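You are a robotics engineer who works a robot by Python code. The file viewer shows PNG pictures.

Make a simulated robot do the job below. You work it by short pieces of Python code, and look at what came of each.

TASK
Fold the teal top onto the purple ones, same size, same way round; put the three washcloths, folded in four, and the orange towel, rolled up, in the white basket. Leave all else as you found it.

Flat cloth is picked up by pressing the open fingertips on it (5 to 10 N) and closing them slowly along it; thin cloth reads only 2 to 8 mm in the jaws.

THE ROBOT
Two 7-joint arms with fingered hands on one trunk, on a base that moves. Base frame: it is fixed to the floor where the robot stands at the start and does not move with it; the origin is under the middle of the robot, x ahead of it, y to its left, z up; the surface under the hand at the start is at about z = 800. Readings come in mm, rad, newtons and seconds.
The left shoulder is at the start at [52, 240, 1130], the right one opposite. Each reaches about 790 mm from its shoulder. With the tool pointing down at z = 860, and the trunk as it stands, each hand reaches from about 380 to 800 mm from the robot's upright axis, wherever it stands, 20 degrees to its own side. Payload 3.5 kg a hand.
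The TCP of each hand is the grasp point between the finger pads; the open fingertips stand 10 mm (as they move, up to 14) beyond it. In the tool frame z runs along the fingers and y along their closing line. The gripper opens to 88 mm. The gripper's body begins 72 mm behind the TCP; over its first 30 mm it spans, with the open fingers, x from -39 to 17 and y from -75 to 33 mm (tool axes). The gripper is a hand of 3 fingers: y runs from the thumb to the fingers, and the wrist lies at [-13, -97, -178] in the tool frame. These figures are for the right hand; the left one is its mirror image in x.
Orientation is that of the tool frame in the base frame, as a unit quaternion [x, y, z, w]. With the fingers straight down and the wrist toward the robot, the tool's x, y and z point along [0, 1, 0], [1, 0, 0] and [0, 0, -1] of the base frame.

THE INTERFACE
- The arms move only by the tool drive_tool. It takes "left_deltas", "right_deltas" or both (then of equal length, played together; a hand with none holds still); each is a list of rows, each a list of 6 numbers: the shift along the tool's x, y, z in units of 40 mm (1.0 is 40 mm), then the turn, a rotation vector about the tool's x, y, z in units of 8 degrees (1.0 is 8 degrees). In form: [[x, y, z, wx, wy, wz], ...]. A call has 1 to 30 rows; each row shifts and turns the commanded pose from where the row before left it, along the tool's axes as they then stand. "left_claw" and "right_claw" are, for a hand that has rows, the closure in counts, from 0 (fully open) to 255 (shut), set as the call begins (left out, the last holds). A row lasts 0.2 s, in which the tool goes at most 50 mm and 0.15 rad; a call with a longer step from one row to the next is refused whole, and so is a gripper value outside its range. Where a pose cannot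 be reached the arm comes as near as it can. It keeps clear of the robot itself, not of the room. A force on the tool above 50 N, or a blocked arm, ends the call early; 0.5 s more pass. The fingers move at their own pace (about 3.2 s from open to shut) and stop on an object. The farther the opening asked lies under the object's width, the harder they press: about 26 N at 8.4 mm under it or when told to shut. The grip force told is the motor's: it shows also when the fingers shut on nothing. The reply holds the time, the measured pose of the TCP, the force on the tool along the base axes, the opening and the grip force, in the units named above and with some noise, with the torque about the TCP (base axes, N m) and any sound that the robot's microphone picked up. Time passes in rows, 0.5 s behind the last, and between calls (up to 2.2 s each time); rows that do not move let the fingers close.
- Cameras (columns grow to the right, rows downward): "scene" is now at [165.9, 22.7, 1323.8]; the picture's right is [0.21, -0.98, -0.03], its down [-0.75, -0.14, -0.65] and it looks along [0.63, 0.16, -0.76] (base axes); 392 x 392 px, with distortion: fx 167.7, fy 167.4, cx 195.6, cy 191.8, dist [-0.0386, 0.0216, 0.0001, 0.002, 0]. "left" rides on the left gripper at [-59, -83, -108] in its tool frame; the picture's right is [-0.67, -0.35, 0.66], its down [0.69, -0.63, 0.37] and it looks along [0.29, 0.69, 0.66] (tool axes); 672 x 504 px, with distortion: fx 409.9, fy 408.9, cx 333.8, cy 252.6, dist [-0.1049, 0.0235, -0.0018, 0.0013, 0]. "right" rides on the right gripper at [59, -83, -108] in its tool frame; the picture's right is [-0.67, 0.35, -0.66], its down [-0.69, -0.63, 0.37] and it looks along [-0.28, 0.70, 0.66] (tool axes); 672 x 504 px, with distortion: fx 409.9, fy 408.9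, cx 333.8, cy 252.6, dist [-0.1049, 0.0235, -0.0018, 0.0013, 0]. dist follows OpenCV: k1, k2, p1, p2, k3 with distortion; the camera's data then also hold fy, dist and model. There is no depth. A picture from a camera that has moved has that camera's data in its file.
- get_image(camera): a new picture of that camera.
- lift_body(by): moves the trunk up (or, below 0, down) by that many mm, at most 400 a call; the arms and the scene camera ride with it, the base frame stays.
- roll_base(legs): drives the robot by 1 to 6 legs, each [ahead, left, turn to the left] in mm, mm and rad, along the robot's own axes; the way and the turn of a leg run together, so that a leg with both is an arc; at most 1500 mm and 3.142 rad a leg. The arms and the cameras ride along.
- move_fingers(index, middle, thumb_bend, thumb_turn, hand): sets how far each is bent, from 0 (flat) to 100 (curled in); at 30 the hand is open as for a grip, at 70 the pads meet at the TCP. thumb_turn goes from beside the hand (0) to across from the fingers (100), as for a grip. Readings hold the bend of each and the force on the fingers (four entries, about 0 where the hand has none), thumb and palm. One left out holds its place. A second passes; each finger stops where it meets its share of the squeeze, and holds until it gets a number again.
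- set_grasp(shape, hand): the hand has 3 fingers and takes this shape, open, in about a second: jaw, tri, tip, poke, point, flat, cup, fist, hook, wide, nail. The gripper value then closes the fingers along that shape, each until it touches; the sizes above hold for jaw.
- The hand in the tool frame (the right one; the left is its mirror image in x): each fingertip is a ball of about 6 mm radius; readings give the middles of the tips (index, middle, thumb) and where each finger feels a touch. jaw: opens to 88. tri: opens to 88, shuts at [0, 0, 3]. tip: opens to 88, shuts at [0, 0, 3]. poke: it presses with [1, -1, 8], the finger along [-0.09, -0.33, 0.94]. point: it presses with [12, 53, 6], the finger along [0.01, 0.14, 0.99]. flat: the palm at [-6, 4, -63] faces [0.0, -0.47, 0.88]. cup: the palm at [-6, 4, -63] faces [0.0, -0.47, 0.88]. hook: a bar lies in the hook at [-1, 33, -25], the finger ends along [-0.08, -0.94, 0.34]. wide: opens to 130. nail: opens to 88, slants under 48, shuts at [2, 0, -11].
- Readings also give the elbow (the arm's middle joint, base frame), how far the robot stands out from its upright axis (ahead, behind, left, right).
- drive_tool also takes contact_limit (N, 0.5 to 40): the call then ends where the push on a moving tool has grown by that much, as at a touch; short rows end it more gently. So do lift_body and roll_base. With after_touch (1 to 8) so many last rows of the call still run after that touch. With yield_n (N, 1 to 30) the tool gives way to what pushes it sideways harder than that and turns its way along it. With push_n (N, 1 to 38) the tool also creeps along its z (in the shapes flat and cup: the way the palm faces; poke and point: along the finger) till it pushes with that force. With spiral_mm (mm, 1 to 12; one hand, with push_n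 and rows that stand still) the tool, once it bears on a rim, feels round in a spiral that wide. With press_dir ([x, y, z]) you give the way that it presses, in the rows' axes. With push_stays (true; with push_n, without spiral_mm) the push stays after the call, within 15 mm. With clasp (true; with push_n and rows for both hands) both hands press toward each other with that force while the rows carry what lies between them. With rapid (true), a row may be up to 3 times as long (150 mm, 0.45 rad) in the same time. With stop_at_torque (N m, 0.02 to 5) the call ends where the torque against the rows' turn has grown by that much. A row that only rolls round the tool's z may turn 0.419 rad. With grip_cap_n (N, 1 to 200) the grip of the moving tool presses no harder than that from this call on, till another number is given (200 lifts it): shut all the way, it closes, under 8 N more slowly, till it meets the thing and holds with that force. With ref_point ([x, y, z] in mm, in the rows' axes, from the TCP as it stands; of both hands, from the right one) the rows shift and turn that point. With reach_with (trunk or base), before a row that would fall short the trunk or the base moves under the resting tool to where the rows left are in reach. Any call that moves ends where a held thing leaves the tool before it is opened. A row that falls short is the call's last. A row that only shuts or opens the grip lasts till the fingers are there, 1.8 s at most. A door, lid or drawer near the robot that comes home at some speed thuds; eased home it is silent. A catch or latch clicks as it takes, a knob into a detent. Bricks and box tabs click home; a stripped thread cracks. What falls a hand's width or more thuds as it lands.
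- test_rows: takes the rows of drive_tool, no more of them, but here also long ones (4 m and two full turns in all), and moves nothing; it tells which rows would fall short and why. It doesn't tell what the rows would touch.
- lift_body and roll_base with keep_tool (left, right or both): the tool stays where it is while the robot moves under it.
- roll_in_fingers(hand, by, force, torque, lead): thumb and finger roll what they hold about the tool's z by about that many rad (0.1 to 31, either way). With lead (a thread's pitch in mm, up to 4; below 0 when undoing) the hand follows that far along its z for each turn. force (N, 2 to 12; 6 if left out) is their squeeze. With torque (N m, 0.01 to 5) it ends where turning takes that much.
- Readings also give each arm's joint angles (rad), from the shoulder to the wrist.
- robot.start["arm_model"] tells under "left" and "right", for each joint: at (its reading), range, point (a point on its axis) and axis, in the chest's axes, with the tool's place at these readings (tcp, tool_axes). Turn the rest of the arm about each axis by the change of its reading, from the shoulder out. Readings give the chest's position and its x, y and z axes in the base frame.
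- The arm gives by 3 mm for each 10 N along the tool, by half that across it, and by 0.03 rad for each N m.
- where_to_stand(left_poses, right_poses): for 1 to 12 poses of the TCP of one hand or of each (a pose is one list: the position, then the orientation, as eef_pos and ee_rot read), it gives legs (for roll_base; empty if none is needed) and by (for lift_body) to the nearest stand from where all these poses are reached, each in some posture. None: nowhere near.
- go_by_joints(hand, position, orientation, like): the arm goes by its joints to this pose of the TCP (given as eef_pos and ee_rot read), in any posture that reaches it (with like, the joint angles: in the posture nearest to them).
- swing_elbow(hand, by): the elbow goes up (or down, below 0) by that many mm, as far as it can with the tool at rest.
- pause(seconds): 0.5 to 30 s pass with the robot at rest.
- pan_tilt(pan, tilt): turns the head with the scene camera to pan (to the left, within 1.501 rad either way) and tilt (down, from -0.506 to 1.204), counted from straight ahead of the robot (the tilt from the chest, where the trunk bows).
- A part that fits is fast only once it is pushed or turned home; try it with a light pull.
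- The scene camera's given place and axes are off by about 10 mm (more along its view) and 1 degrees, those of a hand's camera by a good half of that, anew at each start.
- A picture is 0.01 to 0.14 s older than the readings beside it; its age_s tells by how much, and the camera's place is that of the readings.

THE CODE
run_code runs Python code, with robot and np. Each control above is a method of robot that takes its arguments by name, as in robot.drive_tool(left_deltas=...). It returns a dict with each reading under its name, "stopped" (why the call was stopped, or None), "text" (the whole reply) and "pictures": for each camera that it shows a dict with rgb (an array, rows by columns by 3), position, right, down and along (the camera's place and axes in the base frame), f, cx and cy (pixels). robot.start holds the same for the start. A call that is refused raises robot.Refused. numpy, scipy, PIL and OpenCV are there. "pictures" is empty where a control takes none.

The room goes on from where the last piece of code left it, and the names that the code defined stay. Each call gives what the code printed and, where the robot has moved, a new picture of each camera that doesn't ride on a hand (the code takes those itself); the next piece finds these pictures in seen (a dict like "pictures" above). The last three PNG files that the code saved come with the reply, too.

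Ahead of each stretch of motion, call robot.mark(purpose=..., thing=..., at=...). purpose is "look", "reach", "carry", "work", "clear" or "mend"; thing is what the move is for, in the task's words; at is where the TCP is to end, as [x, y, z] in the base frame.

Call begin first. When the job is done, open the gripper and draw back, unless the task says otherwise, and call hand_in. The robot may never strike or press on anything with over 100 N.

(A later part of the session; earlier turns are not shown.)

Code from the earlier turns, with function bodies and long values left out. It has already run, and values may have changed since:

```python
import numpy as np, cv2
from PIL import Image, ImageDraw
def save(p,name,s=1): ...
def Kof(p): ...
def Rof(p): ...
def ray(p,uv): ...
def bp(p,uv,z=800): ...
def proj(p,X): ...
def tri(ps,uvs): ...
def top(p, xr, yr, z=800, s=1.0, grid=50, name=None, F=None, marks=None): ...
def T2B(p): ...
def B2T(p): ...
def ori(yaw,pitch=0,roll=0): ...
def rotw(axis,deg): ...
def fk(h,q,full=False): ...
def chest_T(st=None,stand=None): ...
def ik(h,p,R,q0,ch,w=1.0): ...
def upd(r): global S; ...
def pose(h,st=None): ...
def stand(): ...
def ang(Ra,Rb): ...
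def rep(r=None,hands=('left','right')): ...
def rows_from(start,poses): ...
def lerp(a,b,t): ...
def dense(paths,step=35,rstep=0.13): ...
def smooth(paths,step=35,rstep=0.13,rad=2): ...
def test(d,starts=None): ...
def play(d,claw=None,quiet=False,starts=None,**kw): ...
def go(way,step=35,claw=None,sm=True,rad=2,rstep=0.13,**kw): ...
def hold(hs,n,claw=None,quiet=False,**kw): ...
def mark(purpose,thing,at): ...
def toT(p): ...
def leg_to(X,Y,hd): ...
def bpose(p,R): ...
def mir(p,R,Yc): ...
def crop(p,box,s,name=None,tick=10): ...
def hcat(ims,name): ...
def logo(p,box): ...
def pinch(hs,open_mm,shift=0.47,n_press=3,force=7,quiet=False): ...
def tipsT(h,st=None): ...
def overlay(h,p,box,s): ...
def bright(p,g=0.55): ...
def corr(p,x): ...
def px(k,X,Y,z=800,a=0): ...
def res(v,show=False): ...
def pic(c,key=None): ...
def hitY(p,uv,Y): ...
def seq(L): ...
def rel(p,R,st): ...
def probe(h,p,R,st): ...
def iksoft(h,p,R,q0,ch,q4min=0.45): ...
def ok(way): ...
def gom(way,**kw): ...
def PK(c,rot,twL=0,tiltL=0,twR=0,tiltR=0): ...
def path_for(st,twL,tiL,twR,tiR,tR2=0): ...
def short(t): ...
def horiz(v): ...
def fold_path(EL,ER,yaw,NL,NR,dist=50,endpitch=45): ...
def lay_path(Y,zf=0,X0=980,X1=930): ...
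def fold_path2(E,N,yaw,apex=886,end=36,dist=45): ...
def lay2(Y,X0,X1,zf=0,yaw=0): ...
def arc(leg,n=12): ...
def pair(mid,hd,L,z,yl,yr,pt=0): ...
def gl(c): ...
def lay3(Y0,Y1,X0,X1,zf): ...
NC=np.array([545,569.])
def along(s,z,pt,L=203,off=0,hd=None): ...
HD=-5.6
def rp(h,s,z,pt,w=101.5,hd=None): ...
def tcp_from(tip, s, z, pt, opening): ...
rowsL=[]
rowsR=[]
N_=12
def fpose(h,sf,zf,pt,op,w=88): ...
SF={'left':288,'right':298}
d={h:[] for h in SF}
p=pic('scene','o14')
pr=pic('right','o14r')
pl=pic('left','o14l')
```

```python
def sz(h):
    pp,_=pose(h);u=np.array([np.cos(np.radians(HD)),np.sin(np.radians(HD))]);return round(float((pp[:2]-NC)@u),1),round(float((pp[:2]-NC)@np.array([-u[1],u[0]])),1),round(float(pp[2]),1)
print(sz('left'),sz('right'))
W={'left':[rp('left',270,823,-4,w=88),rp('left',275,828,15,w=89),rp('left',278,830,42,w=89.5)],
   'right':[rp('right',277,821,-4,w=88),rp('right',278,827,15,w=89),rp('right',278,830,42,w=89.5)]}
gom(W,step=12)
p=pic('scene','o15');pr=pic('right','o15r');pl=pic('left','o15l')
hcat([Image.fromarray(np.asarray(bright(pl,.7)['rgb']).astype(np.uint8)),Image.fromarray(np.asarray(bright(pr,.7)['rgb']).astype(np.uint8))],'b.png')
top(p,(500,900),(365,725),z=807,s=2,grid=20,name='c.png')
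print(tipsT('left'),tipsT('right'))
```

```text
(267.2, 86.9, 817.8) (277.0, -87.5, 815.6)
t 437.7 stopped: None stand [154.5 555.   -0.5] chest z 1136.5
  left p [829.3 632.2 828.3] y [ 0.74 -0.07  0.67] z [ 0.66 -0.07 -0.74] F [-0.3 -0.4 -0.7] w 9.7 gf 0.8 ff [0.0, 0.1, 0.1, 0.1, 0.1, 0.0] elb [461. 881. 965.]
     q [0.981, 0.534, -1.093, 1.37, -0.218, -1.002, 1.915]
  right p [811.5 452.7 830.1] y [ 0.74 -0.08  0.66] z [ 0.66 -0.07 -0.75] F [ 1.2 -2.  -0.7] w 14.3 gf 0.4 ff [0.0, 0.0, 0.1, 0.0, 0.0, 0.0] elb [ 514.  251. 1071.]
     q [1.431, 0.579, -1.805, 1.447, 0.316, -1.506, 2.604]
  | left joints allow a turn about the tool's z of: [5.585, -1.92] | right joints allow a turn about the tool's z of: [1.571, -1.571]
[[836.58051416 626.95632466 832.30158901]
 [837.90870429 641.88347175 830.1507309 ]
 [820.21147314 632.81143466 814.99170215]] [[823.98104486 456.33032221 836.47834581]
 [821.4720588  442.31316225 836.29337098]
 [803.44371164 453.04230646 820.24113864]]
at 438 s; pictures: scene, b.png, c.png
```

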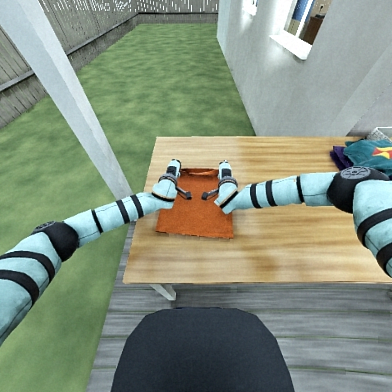

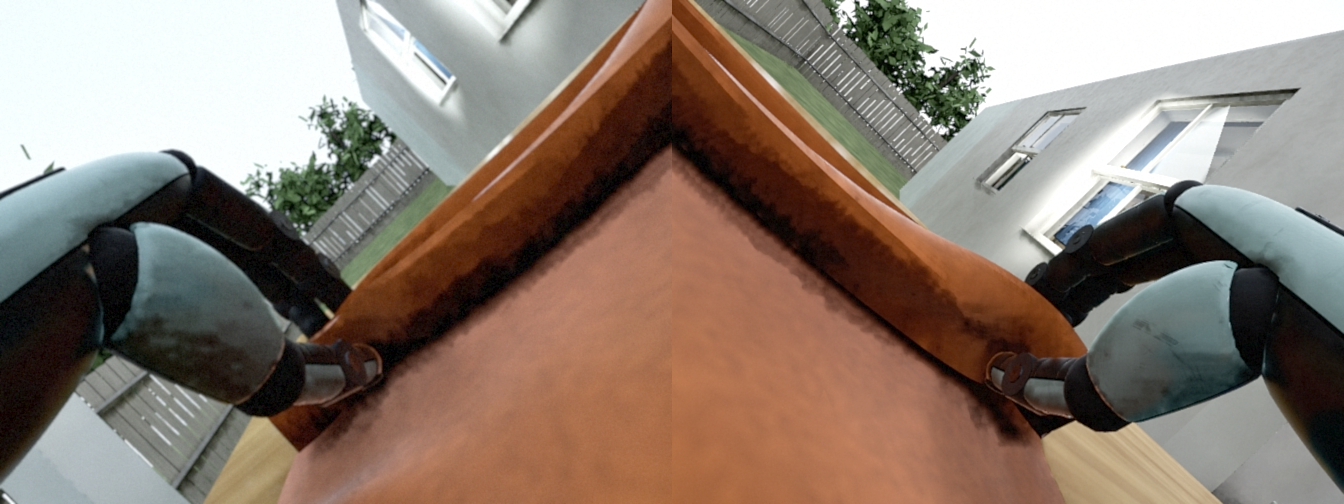

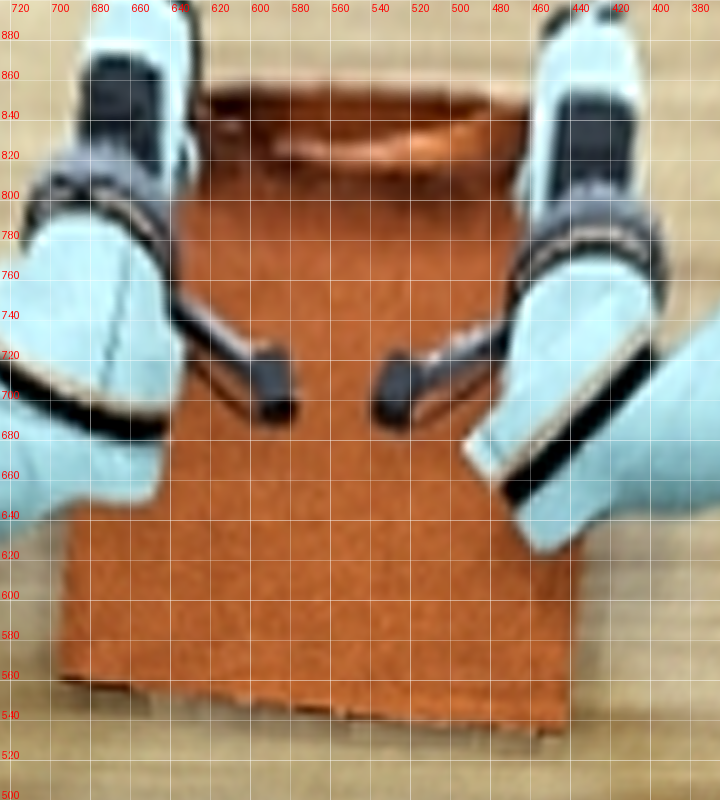

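```python
def swing(h,s0,s1,zc,pt0,pt1,op0,op1,w=89,zth=819,n=None,w1=None):
    n=n or int(np.ceil((pt0-pt1)/8.0))+1;out=[]
    for i in range(1,n+1):
        op=min(op1,op0+5.5*(i-0.3));t=np.clip((i-1)/(n-1),0,1);pt=pt0+(pt1-pt0)*t;a=np.radians(pt)
        z=max(zc,zth+(op+12)/2*np.sin(a)+3*np.cos(a))
        out.append(rp(h,s0+(s1-s0)*min(1,i/(n*0.6)),z,pt,w=w if w1 is None else w+(w1-w)*t))
    return out
def cl(op): return int(round(255*(1-op/88)))
def look(k,xr=(700,900),z=825):
    global p,pr,pl
    p=pic('scene',k);pr=pic('right',k+'r');pl=pic('left',k+'l')
    hcat([Image.fromarray(np.asarray(bright(pl,.7)['rgb']).astype(np.uint8)),Image.fromarray(np.asarray(bright(pr,.7)['rgb']).astype(np.uint8))],'b.png')
    hcat([top(q,xr,(400,700),z=z,s=1.5,grid=20) for q in (pl,p,pr)],'c.png')
d={'right':swing('right',278,276,833,42,-22,14,44)}
assert ok(d)
play(d,claw=cl(44))
look('o16');print(tipsT('right'))
```

```text
t 440.7 stopped: None stand [154.5 554.9  -0.5] chest z 1136.9
  right p [812.4 453.  832.5] y [ 0.92 -0.09 -0.37] z [-0.37  0.03 -0.93] F [-1.7  3.6  0.4] w 43.2 gf 0.1 ff [0.0, 0.1, 0.0, 0.0, 0.0, 0.0] elb [ 529.  329. 1108.]
     q [1.604, 0.37, -1.606, 0.6, 1.976, -1.276, 1.038]
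  | right joints allow a turn about the tool's z of: [0.175, -0.524]
[[837.38865702 455.26339431 818.64509736]
 [835.07653601 441.62733428 819.74143819]
 [785.83985526 455.63290824 840.28220661]]
at 441 s; pictures: scene, b.png, c.png
```

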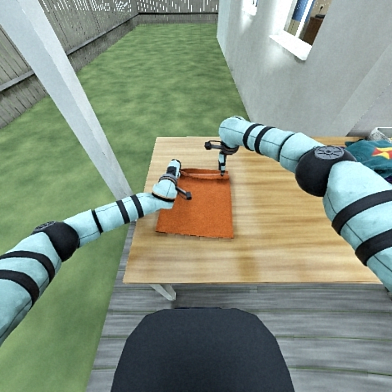

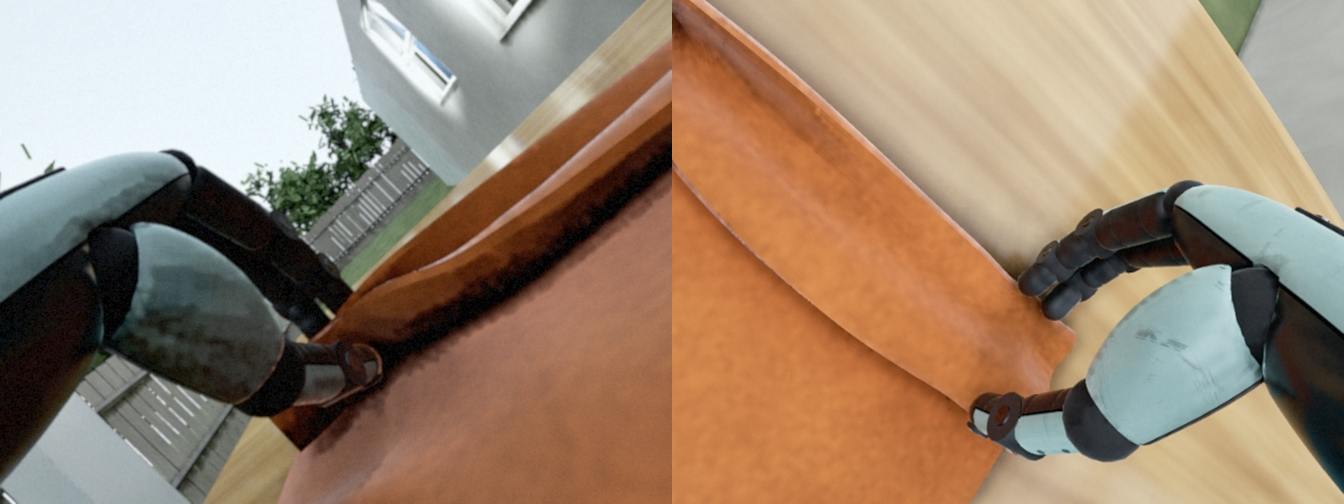

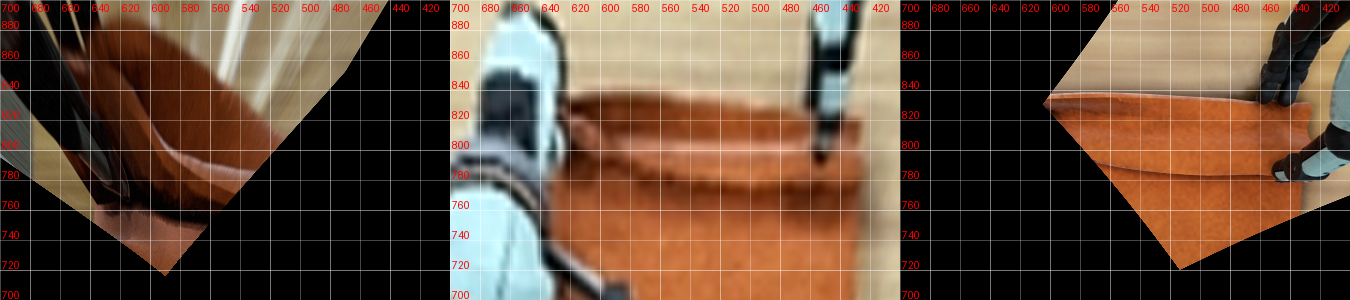

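```python
d={'left':swing('left',278,274,833,42,-18,10,44)}
assert ok(d)
play(d,claw=cl(44))
look('o17',z=818);print(tipsT('left'))
hcat([top(q,(740,880),(400,700),z=818,s=2.2,grid=20) for q in (pl,pr)],'c.png')
```

```text
t 443.1 stopped: None stand [154.5 554.9  -0.5] chest z 1136.7
  left p [828.8 629.  832.4] y [ 0.94 -0.1  -0.31] z [-0.31  0.03 -0.95] F [ 1.6 -1.9  1.3] w 42.7 gf 0.1 ff [0.0, 0.1, 0.0, 0.0, 0.1, 0.0] elb [ 524.  746. 1079.]
     q [1.494, 0.222, -0.998, 0.41, 1.466, -1.351, 0.77]
  | left joints allow a turn about the tool's z of: [0.175, -0.175]
[[853.06129603 621.32142746 821.43391933]
 [854.8415965  635.81599499 821.04915643]
 [801.25549267 632.45837641 838.28939638]]
at 443 s; pictures: scene, b.png, c.png
```

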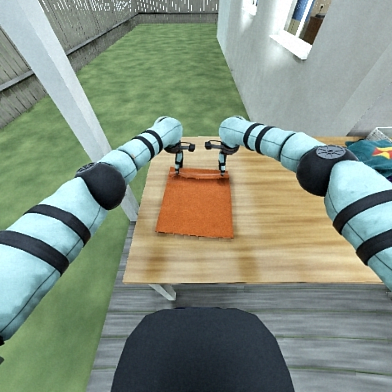

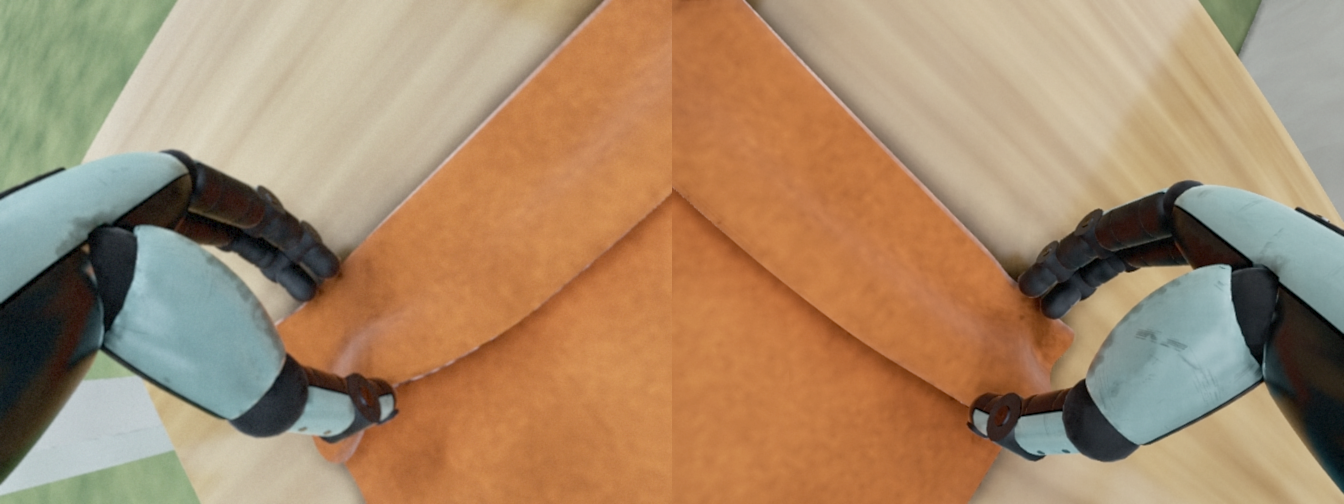

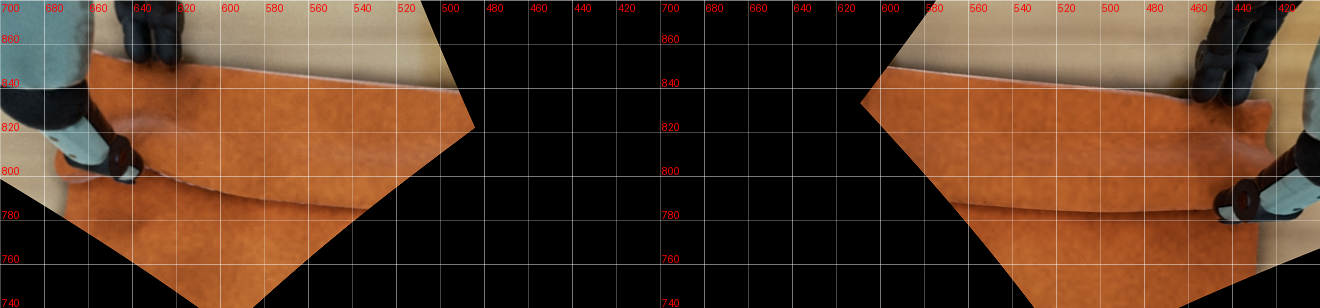

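```python
def scoop_pose(h,sfar,op,pt,zf=809,w=89,gap=9): return fpose(h,sfar+gap,zf,pt,op,w=w)
mark('work','orange towel',(825,542,816))
W={h:[scoop_pose(h,299,36,-17,zf=820,gap=13),scoop_pose(h,299,24,-16,zf=816,gap=11),scoop_pose(h,299,23,-16,zf=809.5)] for h in ('left','right')}
gom(W,step=8,claw=cl(23))
print(tipsT('left'),tipsT('right'))
r=pinch(['left','right'],23,shift=-0.45,n_press=2,force=4)
look('o18',z=818);print(tipsT('left'),tipsT('right'),sz('left'),sz('right'))
```

```text
left hand would fall short: row 1 (row 1: the arm is stretched; short by 8.0 mm and 0.017 rad; the last pose is in reach with the trunk moved by -100.0 mm; with reach_with the robot looks for a place from which the rows are in reach)
left fingertips at the last pose, as now bent (base frame): [[725.0, 785.0, 807.0], [724.0, 799.0, 807.0], [670.0, 784.0, 823.0]]
right fingertips at the last pose, as now bent (base frame): [[744.0, 617.0, 806.0], [745.0, 604.0, 806.0], [690.0, 607.0, 823.0]]
Traceback (most recent call last):
  File "code148", line 4, in <module>
    gom(W,step=8,claw=cl(23))
    ~~~^^^^^^^^^^^^^^^^^^^^^^
  File "code42", line 7, in gom
    if not ok(way): raise SystemExit('not in reach')
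                    ^^^^^^^^^^^^^^^^^^^^^^^^^^^^^^^^
SystemExit: not in reach
at 443 s; pictures: scene
```

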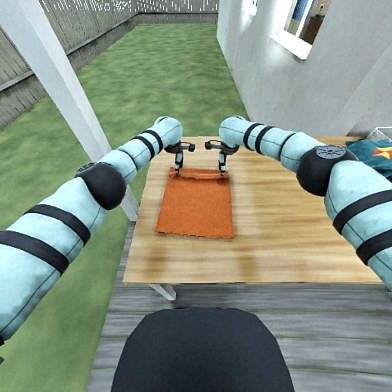

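```python
def Wsc(pl_,pr_): return {h:[scoop_pose(h,299,38,q-3,zf=822,gap=9),scoop_pose(h,299,26,q,zf=817,gap=10),scoop_pose(h,299,23,q,zf=810)] for h,q in (('left',pl_),('right',pr_))}
for a_ in (-13,-11,-9,-7): print(a_,short(test(Wsc(a_,-15))))
```

```text
-13 OK
-11 OK
-9 OK
-7 OK
at 443 s; pictures: scene
```

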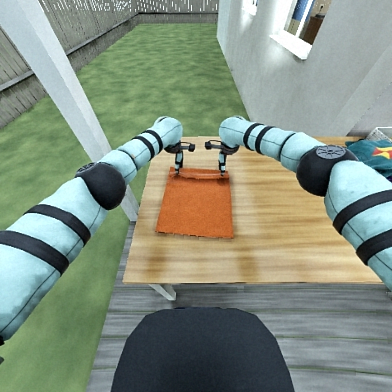

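```python
mark('work','orange towel',(825,542,816))
gom(Wsc(-13,-15),step=8,claw=cl(23))
print(tipsT('left'),tipsT('right'))
r=pinch(['left','right'],23,shift=-0.45,n_press=2,force=4)
look('o18',z=818);print(tipsT('left'),tipsT('right'),sz('left'),sz('right'))
```

```text
t 445.0 stopped: stopped in row 6 (left hand): the held thing left the tool; the commanded pose is now the measured one stand [154.5 554.9  -0.5] chest z 1136.7
  left p [844.8 629.8 817.1] y [ 0.97 -0.09 -0.22] z [-0.22  0.03 -0.97] F [-0.7  0.1  2.5] w 20.5 gf 0.1 ff [0.0, 0.0, 0.1, 0.1, 0.0, 0.1] elb [ 522.  741. 1072.]
     q [1.475, 0.201, -1.028, 0.37, 1.386, -1.192, 0.73]
  right p [826.9 452.2 817. ] y [ 0.96 -0.1  -0.26] z [-0.26  0.03 -0.97] F [-1.   2.  -0.1] w 15.1 gf 4.0 ff [0.0, 0.1, 0.0, 0.0, 0.0, 0.0] elb [ 529.  322. 1104.]
     q [1.588, 0.389, -1.656, 0.672, 1.831, -1.115, 1.103]
  | left joints allow a turn about the tool's z of: [0.175, -0.175] | right joints allow a turn about the tool's z of: [0.349, -0.524] | stopped in row 6 (left hand): the held thing left the tool; the commanded pose is now the measured one
[[858.43205842 623.33152179 810.11092449]
 [861.38837419 636.80509641 810.66136434]
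 [828.61794015 631.3796551  819.18153096]] [[834.88155285 455.80671363 812.57499645]
 [836.4780094  442.37613812 811.98257112]
 [821.95251617 453.80346234 818.25364019]]
t 446.2 stopped: None stand [154.5 555.   -0.5] chest z 1136.7
  left p [844.4 630.2 817.1] y [ 0.97 -0.09 -0.22] z [-0.22  0.03 -0.97] F [-0.6  0.2  4. ] w 24.3 gf 0.0 ff [0.0, 0.0, 0.1, 0.0, 0.0, 0.0] elb [ 522.  741. 1071.]
     q [1.475, 0.201, -1.028, 0.372, 1.384, -1.19, 0.73]
  right p [826.3 452.3 815.1] y [ 0.96 -0.1  -0.26] z [-0.26  0.03 -0.97] F [0.8 2.  3.9] w 10.8 gf 0.3 ff [0.0, 0.1, 0.0, 0.0, 0.0, 0.1] elb [ 529.  322. 1102.]
     q [1.585, 0.386, -1.656, 0.668, 1.826, -1.11, 1.103]
  | left joints allow a turn about the tool's z of: [0.175, -0.175] | right joints allow a turn about the tool's z of: [0.349, -0.524]
t 447.6 stopped: stopped in row 4 (right hand): the held thing left the tool; the commanded pose is now the measured one stand [154.5 554.9  -0.5] chest z 1136.7
  left p [837.8 630.2 817.3] y [ 0.97 -0.09 -0.23] z [-0.22  0.03 -0.97] F [-0.  -0.6  0. ] w 0.0 gf 0.0 ff [0.1, 0.0, 0.1, 0.0, 0.0, 0.1] elb [ 523.  765. 1064.]
     q [1.433, 0.272, -1.04, 0.543, 1.367, -1.244, 0.84]
  right p [819.2 453.4 815.2] y [ 0.96 -0.1  -0.26] z [-0.26  0.03 -0.97] F [-0.8  2.4  0.6] w 0.0 gf 0.1 ff [0.1, 0.0, 0.0, 0.0, 0.0, 0.0] elb [ 530.  312. 1108.]
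     q [1.593, 0.424, -1.672, 0.759, 1.803, -1.107, 1.166]
  | left joints allow a turn about the tool's z of: [0.349, -0.349] | right joints allow a turn about the tool's z of: [0.349, -0.698] | stopped in row 4 (right hand): the held thing left the tool; the commanded pose is now the measured one
   tips [[-5.2, 2.9, 3.3], [8.8, 2.2, 4.4], [-0.2, -6.7, 2.2]]
   tips [[5.1, 3.8, 4.5], [-9.3, 2.9, 2.8], [-1.5, -2.3, 1.8]]
[[839.39847297 624.87928633 813.40315563]
 [839.82094894 638.90826178 812.56091941]
 [830.81865117 630.71634259 816.67201352]] [[822.24601244 458.17966447 809.87061916]
 [820.36109502 443.89615883 811.73838597]
 [816.41356595 452.13734192 814.05785047]] (285.5, 89.5, 817.3) (284.2, -88.3, 815.2)
at 448 s; pictures: scene, b.png, c.png
```

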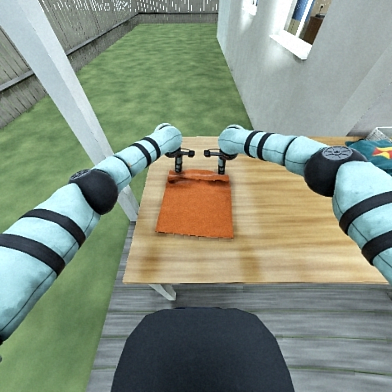

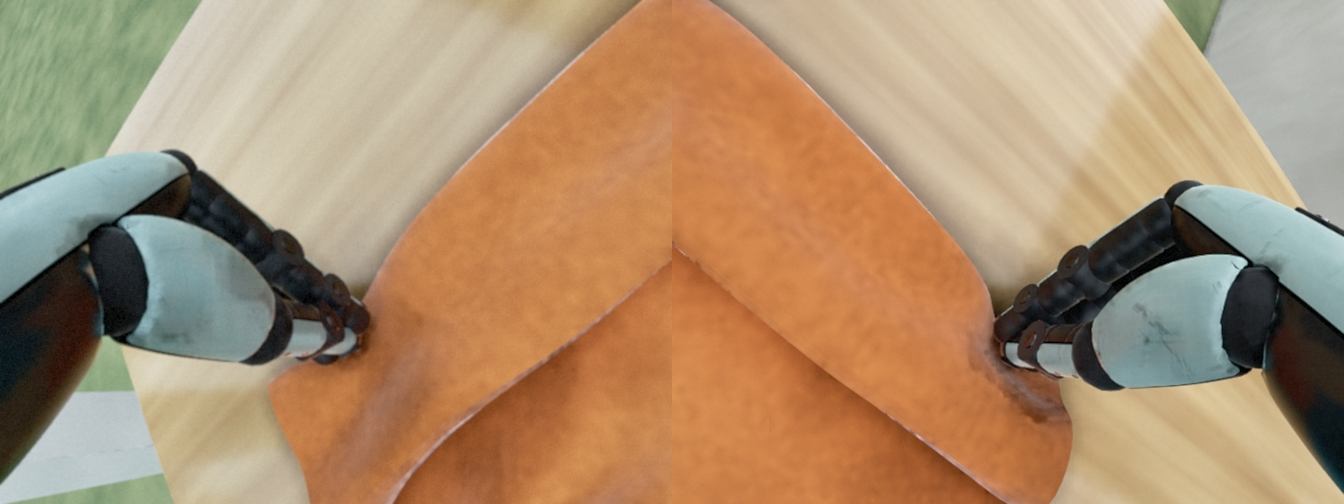

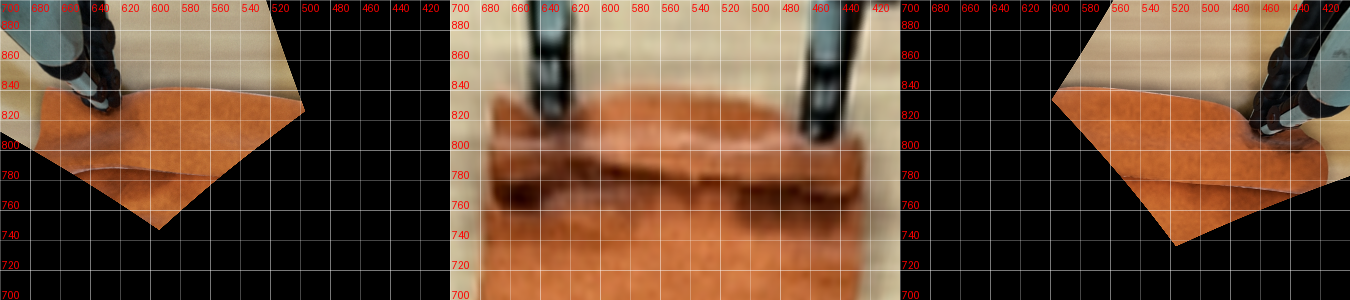

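```python
mark('mend','orange towel',(815,543,830))
d={h:[rp(h,s_,z_,pt,w=89) for s_,z_,pt in [(286,822,-13),(286,828,-12),(284,832,-11),(281,834,-10),(278,834,-9),(275,834,-8),(273,833,-8)]] for h in ('left','right')}
play(d,claw=cl(36))
look('o19',z=815);print(tipsT('left'),tipsT('right'))
hcat([top(q,(720,880),(400,700),z=815,s=2.2,grid=20) for q in (pl,pr)],'c.png')
```

```text
t 450.2 stopped: None stand [154.5 554.9  -0.5] chest z 1136.6
  left p [824.  632.6 832.9] y [ 0.99 -0.09 -0.13] z [-0.13  0.02 -0.99] F [ 0.9 -0.1  0. ] w 34.3 gf 0.0 ff [0.0, 0.1, 0.0, 0.0, 0.1, 0.0] elb [ 520.  822. 1056.]
     q [1.358, 0.445, -1.073, 0.951, 1.264, -1.295, 1.1]
  right p [808.  453.8 832.5] y [ 0.98 -0.1  -0.14] z [-0.14  0.02 -0.99] F [ 0.   1.6 -0.9] w 32.7 gf 0.0 ff [0.0, 0.0, 0.1, 0.0, 0.0, 0.1] elb [ 529.  278. 1139.]
     q [1.66, 0.56, -1.761, 1.089, 1.585, -1.026, 1.459]
  | left joints allow a turn about the tool's z of: [0.873, -0.698] | right joints allow a turn about the tool's z of: [0.873, -1.222]
[[847.92563488 625.02475927 826.83177265]
 [848.12854422 638.97561129 825.44882084]
 [799.49348818 635.07599184 832.70032356]] [[831.85480483 456.58955975 825.66138789]
 [830.13123085 442.5930635  824.77404037]
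 [783.23797256 456.99783202 833.20107844]]
at 450 s; pictures: scene, b.png, c.png
```

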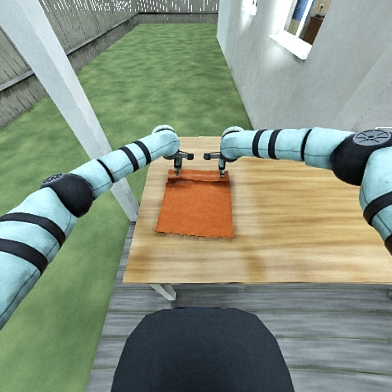

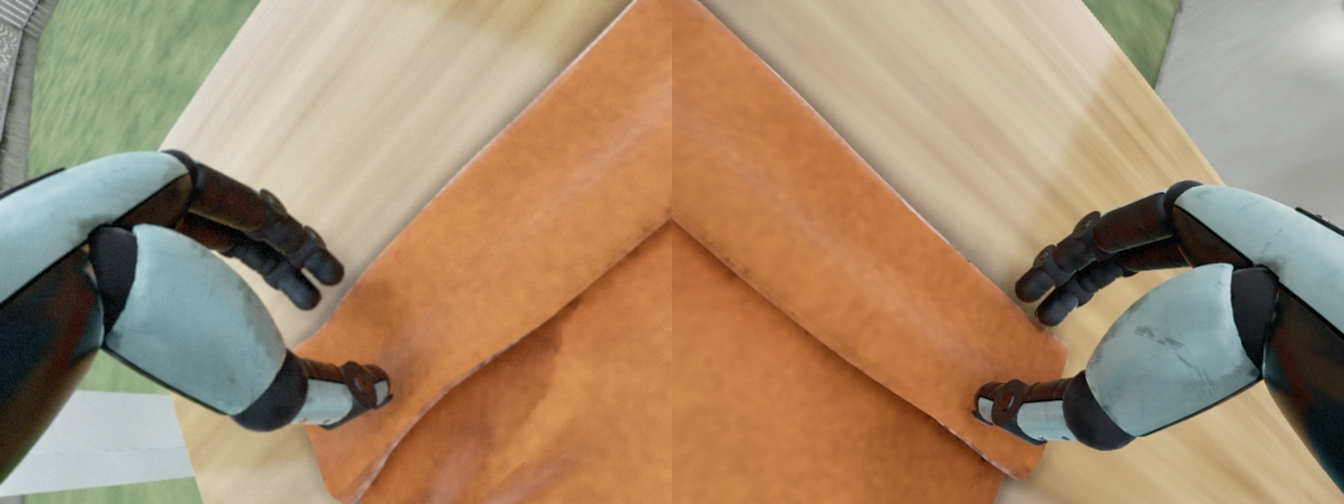

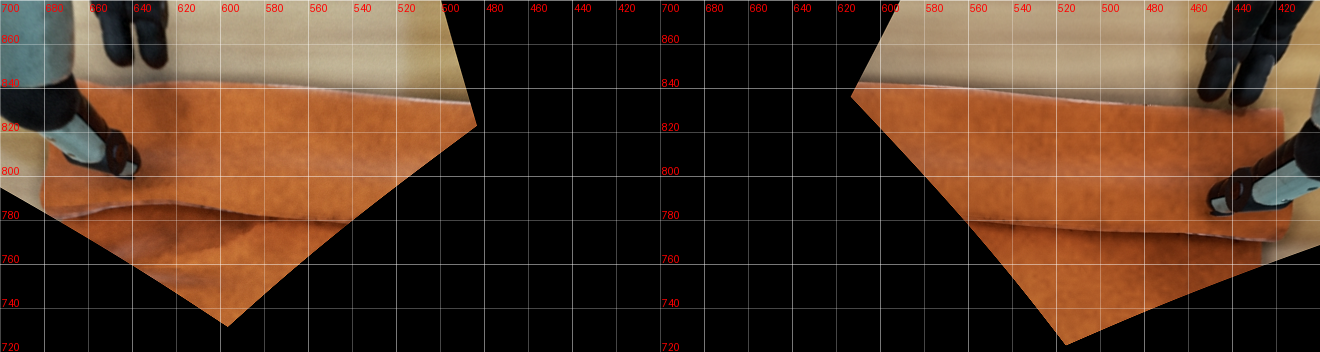

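```python
mark('work','orange towel',(805,543,816))
SF={'left':293,'right':298}
gom({h:[fpose(h,SF[h],819,-6,35,w=89),fpose(h,SF[h],812,-5,35,w=89)] for h in SF},step=8)
print(tipsT('left'),tipsT('right'))
r=pinch(['left','right'],34,shift=-0.45,n_press=3,force=7)
look('o20',z=818);print(tipsT('left'),tipsT('right'),sz('left'),sz('right'))
```

```text
t 451.8 stopped: None stand [154.5 554.9  -0.5] chest z 1136.7
  left p [821.7 630.3 818. ] y [ 0.99 -0.1  -0.09] z [-0.09  0.01 -1.  ] F [-0.2 -0.2  1.7] w 34.6 gf 0.1 ff [0.1, 0.0, 0.0, 0.0, 0.0, 0.0] elb [ 516.  827. 1046.]
     q [1.321, 0.452, -1.089, 0.99, 1.185, -1.232, 1.124]
  right p [809.9 453.8 817.6] y [ 0.99 -0.1  -0.09] z [-0.09  0.01 -1.  ] F [-1.4  2.   0.8] w 37.0 gf 0.1 ff [0.0, 0.1, 0.0, 0.0, 0.0, 0.1] elb [ 529.  279. 1131.]
     q [1.641, 0.548, -1.789, 1.105, 1.464, -0.977, 1.541]
  | left joints allow a turn about the tool's z of: [0.873, -0.873] | right joints allow a turn about the tool's z of: [0.873, -1.222]
[[845.78443809 622.48780959 813.00223958]
 [846.16429465 636.4223032  811.49704969]
 [796.41215936 633.17717968 817.43794248]] [[834.13328211 456.54142038 812.04127376]
 [832.45836002 442.536335   811.19734272]
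 [784.36881018 456.28303616 817.69375736]]
t 453.0 stopped: None stand [154.5 554.9  -0.5] chest z 1136.8
  left p [821.1 630.8 815.2] y [ 0.99 -0.1  -0.09] z [-0.09  0.01 -1.  ] F [-0.9 -0.5  4.7] w 36.7 gf 0.0 ff [0.0, 0.1, 0.0, 0.0, 0.1, 0.1] elb [ 515.  826. 1044.]
     q [1.318, 0.447, -1.091, 0.981, 1.182, -1.223, 1.119]
  right p [808.9 453.7 814.5] y [ 0.99 -0.1  -0.08] z [-0.08  0.01 -1.  ] F [-0.2  1.9  6.3] w 35.4 gf 0.1 ff [0.0, 0.0, 0.0, 0.1, 0.1, 0.1] elb [ 529.  279. 1128.]
     q [1.634, 0.546, -1.791, 1.105, 1.447, -0.969, 1.55]
  | left joints allow a turn about the tool's z of: [0.873, -0.873] | right joints allow a turn about the tool's z of: [0.873, -1.222]
t 455.5 stopped: None stand [154.5 555.   -0.5] chest z 1136.8
  left p [807.7 632.7 816.2] y [ 0.99 -0.1  -0.09] z [-0.09  0.01 -1.  ] F [1.6 1.4 6.5] w 0.8 gf 26.0 ff [0.1, 0.0, 0.0, 0.0, 0.1, 0.1] elb [ 512.  841. 1041.]
     q [1.293, 0.489, -1.093, 1.086, 1.169, -1.265, 1.187]
  right p [795.6 455.4 815.8] y [ 0.99 -0.1  -0.08] z [-0.08  0.01 -1.  ] F [0.6 1.3 6.1] w 0.5 gf 26.0 ff [0.0, 0.0, 0.0, 0.0, 0.1, 0.1] elb [ 527.  271. 1134.]
     q [1.644, 0.578, -1.801, 1.196, 1.408, -0.988, 1.63]
  | left joints allow a turn about the tool's z of: [1.047, -0.873] | right joints allow a turn about the tool's z of: [1.047, -1.396]
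   tips [[-5.3, 2.5, 4.5], [5.1, 4.5, 2.0], [-0.4, -12.6, 3.4]]
   tips [[4.9, 7.0, 3.1], [-8.8, 7.0, 3.8], [-0.7, -10.5, 1.6]]
[[809.24305268 627.26658137 811.48722925]
 [812.51337466 637.38492959 813.79677972]
 [794.88560355 633.66325848 813.9724207 ]] [[802.733913   459.58332728 812.14575631]
 [801.33758952 445.95454127 811.44828038]
 [784.94704479 455.70473365 815.05158329]] (255.2, 89.1, 816.2) (260.5, -88.6, 815.8)
at 456 s; pictures: scene, b.png, c.png
```

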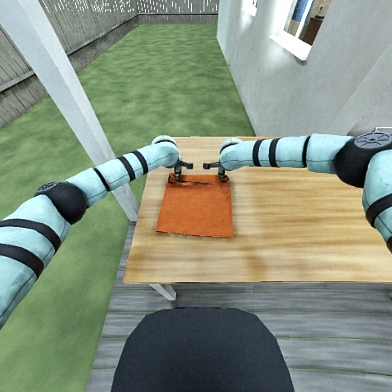

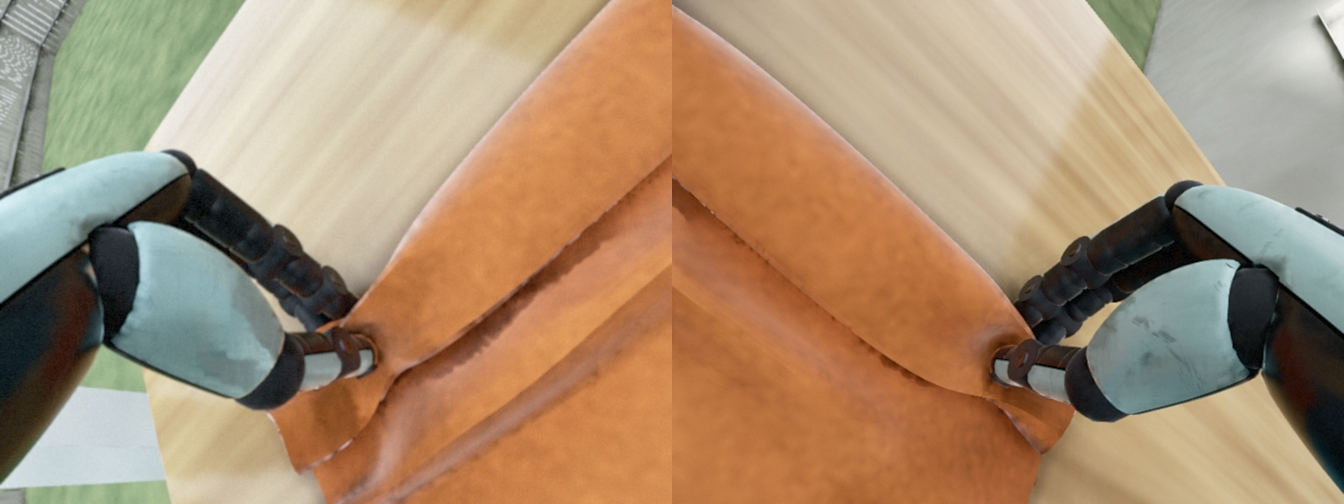

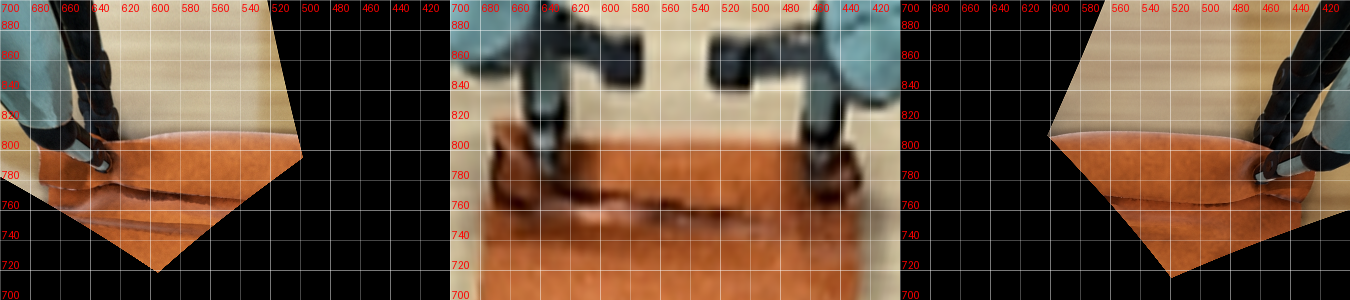

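```python
W={'left':[rp('left',261,828,0,w=89),rp('left',263,842,10,w=90),rp('left',257,846,18,w=90.5)],'right':[rp('right',263,828,0,w=89),rp('right',263,842,10,w=90),rp('right',257,846,18,w=90.5)]}
gom(W,step=10)
look('o21',z=808)
top(p,(500,900),(365,725),z=807,s=2,grid=20,name='a.png')
```

```text
t 458.2 stopped: None stand [154.5 555.   -0.5] chest z 1136.6
  left p [809.  632.9 842.7] y [ 0.95 -0.09  0.31] z [ 0.31 -0.03 -0.95] F [ 0.8 -0.9 -1. ] w 0.0 gf 25.9 ff [0.0, 0.0, 0.0, 0.0, 0.1, 0.0] elb [ 488.  889. 1015.]
     q [1.145, 0.613, -1.086, 1.463, 0.588, -1.187, 1.55]
  right p [792.4 453.9 842. ] y [ 0.95 -0.09  0.31] z [ 0.3  -0.03 -0.95] F [ 0.6  0.4 -1.5] w 0.8 gf 25.7 ff [0.0, 0.0, 0.0, 0.0, 0.0, 0.0] elb [ 522.  243. 1137.]
     q [1.628, 0.672, -1.824, 1.536, 0.799, -1.216, 2.26]
  | left joints allow a turn about the tool's z of: [0.698, -1.745] | right joints allow a turn about the tool's z of: [1.047, -2.269]
at 458 s; pictures: scene, b.png, c.png, a.png
```

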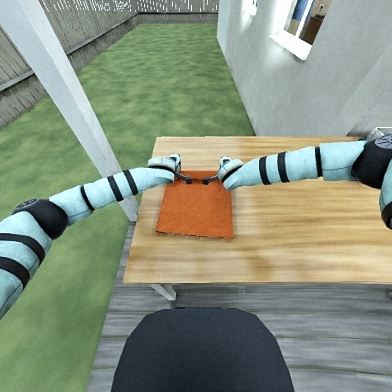

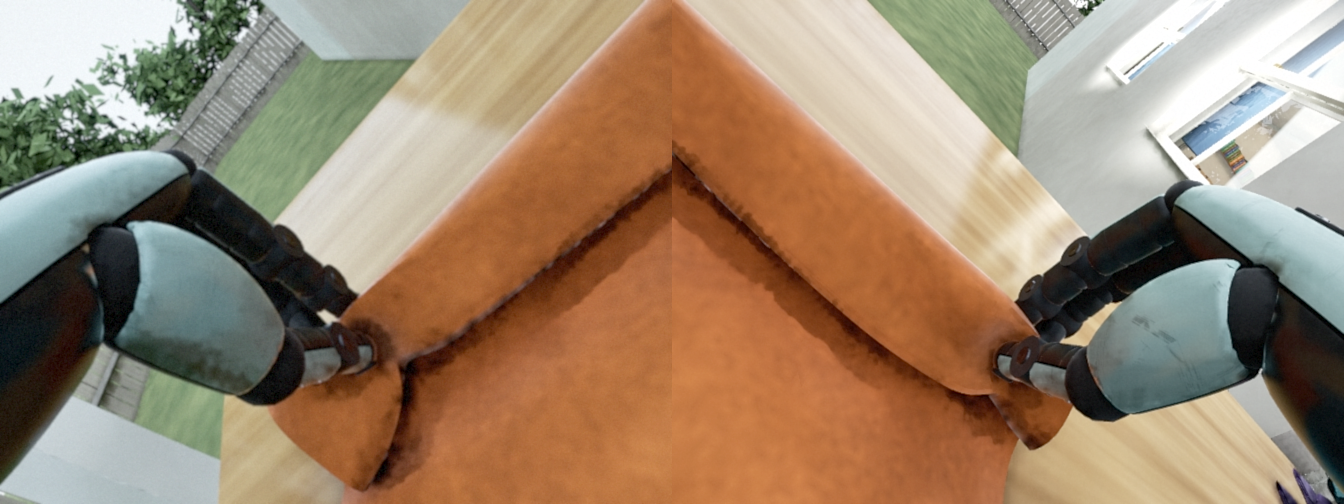

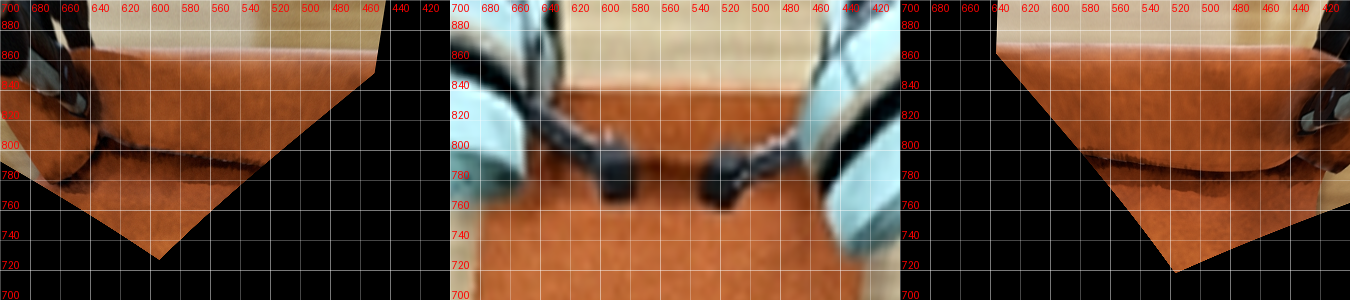

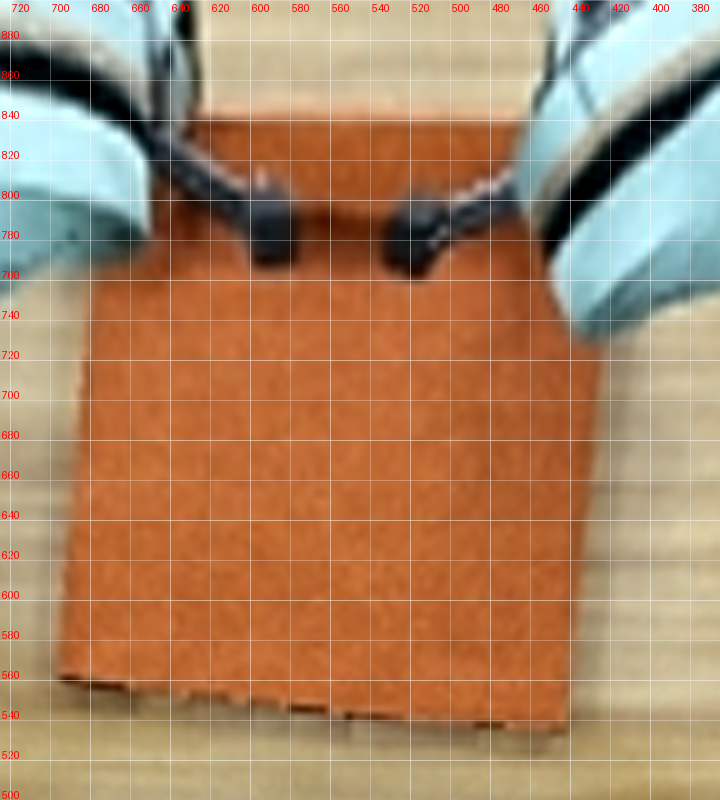

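```python
W=seq([along(s_,z_,pt,L=181) for s_,z_,pt in [(244,840,25),(228,836,32),(213,831,38),(204,826,42)]])
gom(W,step=10)
look('o22',xr=(660,860),z=815)
top(p,(500,900),(365,725),z=815,s=2,grid=20,name='a.png')
```

```text
t 460.4 stopped: None stand [154.5 555.   -0.5] chest z 1135.8
  left p [756.1 639.7 826.7] y [ 0.74 -0.07  0.67] z [ 0.67 -0.06 -0.74] F [ 1.5 -0.8  4.7] w 0.0 gf 26.1 ff [0.0, 0.0, 0.0, 0.1, 0.0, 0.1] elb [429. 919. 948.]
     q [0.848, 0.635, -1.11, 1.695, -0.195, -1.227, 1.941]
  right p [738.9 459.8 826.4] y [ 0.74 -0.07  0.67] z [ 0.66 -0.06 -0.74] F [ 2.6 -0.6  0.3] w 0.3 gf 26.4 ff [0.0, 0.0, 0.1, 0.0, 0.0, 0.0] elb [ 501.  226. 1049.]
     q [1.326, 0.639, -1.74, 1.724, 0.34, -1.806, 2.653]
  | left joints allow a turn about the tool's z of: [5.411, -1.745] | right joints allow a turn about the tool's z of: [1.571, -4.538]
at 460 s; pictures: scene, b.png, c.png, a.png
```

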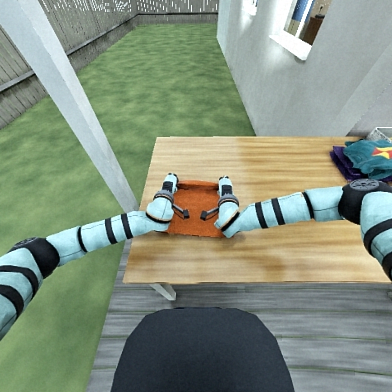

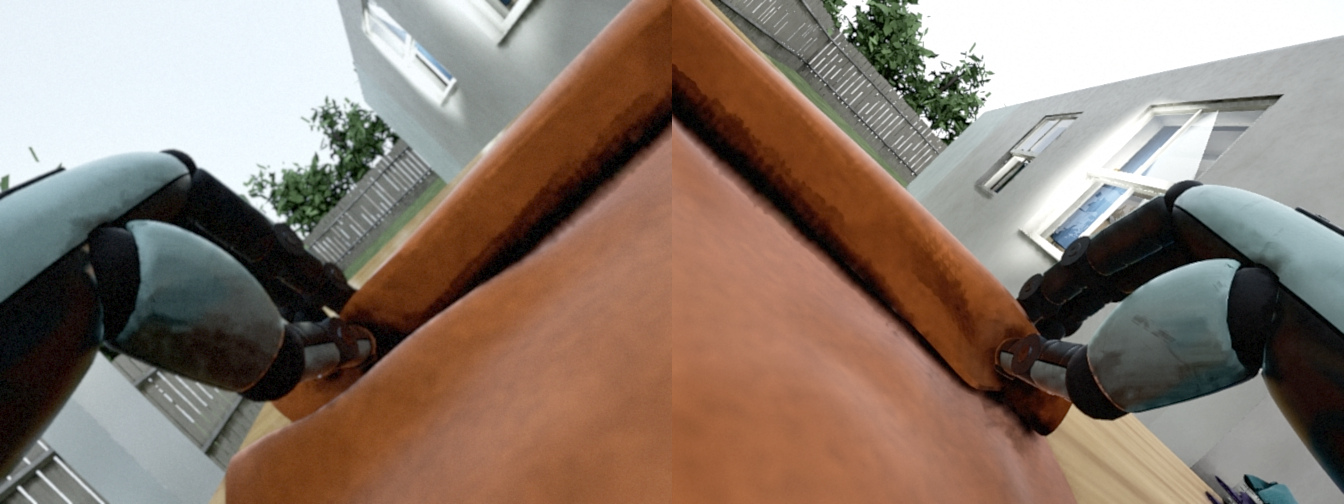

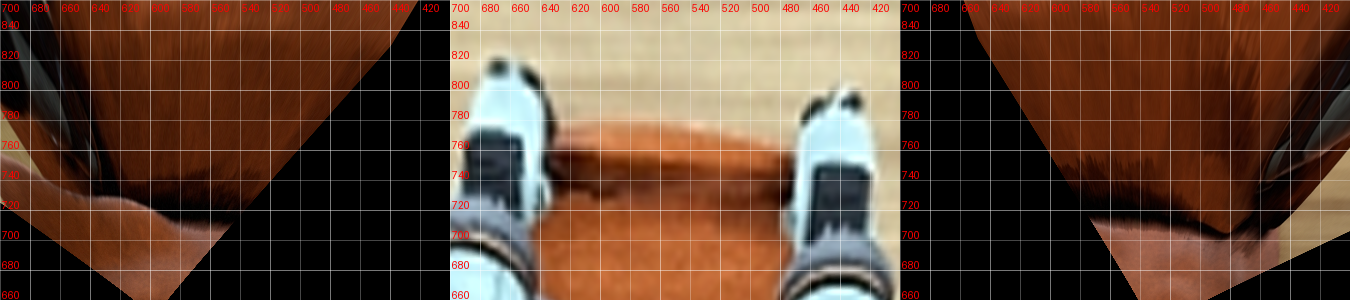

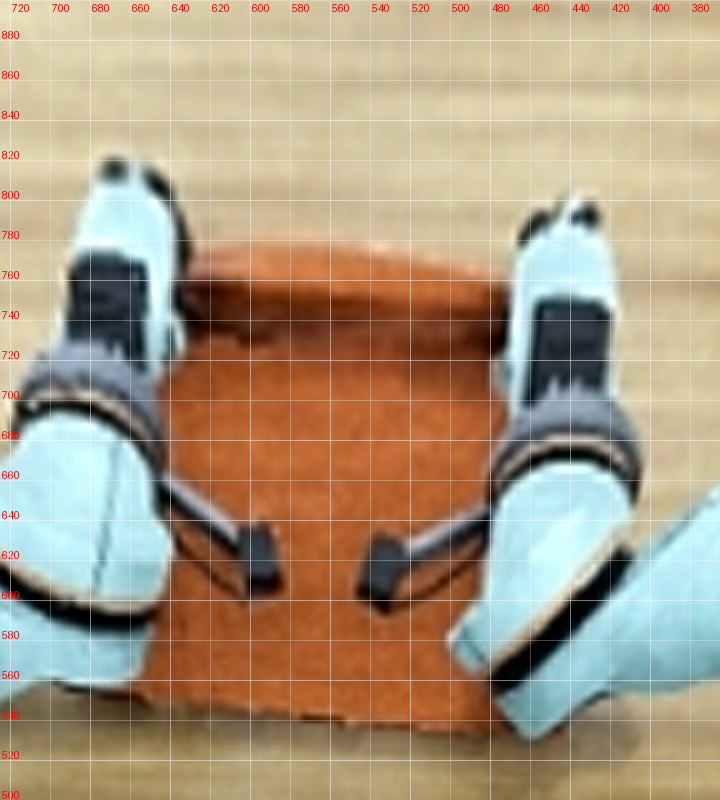

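```python
mark('work','orange towel',(745,549,862))
rows=[along(s_,z_,pt,L=180) for s_,z_,pt in [(205,829,42),(204,833,42),(197,838,42),(186,844,41),(176,852,37),(173,861,30),(178,867,22),(187,869,14),(196,867,6),(203,864,-2),(208,862,-7)]]
d=seq(rows);assert ok(d)
play(d,claw=cl(24))
look('o23',xr=(660,860),z=818)
hcat([top(q,(680,840),(400,700),z=820,s=2.2,grid=20) for q in (pl,pr)],'c.png')
top(p,(500,900),(365,725),z=815,s=2,grid=20,name='a.png')
```

```text
t 463.2 stopped: None stand [154.5 554.9  -0.5] chest z 1136.5
  left p [760.8 638.2 861.2] y [ 0.99 -0.1  -0.13] z [-0.13  0.01 -0.99] F [ 0.4  0.  -0.1] w 25.7 gf 0.0 ff [0.0, 0.0, 0.1, 0.1, 0.0, 0.0] elb [ 500.  878. 1034.]
     q [1.213, 0.595, -0.935, 1.431, 1.241, -1.592, 1.368]
  right p [743.1 458.4 862. ] y [ 0.99 -0.1  -0.12] z [-0.12  0.01 -0.99] F [-0.3  1.7 -0.3] w 25.4 gf 0.1 ff [0.0, 0.0, 0.0, 0.0, 0.1, 0.0] elb [ 515.  221. 1133.]
     q [1.564, 0.742, -1.515, 1.534, 1.398, -1.354, 1.784]
  | left joints allow a turn about the tool's z of: [1.571, -1.396] | right joints allow a turn about the tool's z of: [1.571, -1.92]
at 463 s; pictures: scene, b.png, c.png, a.png
```

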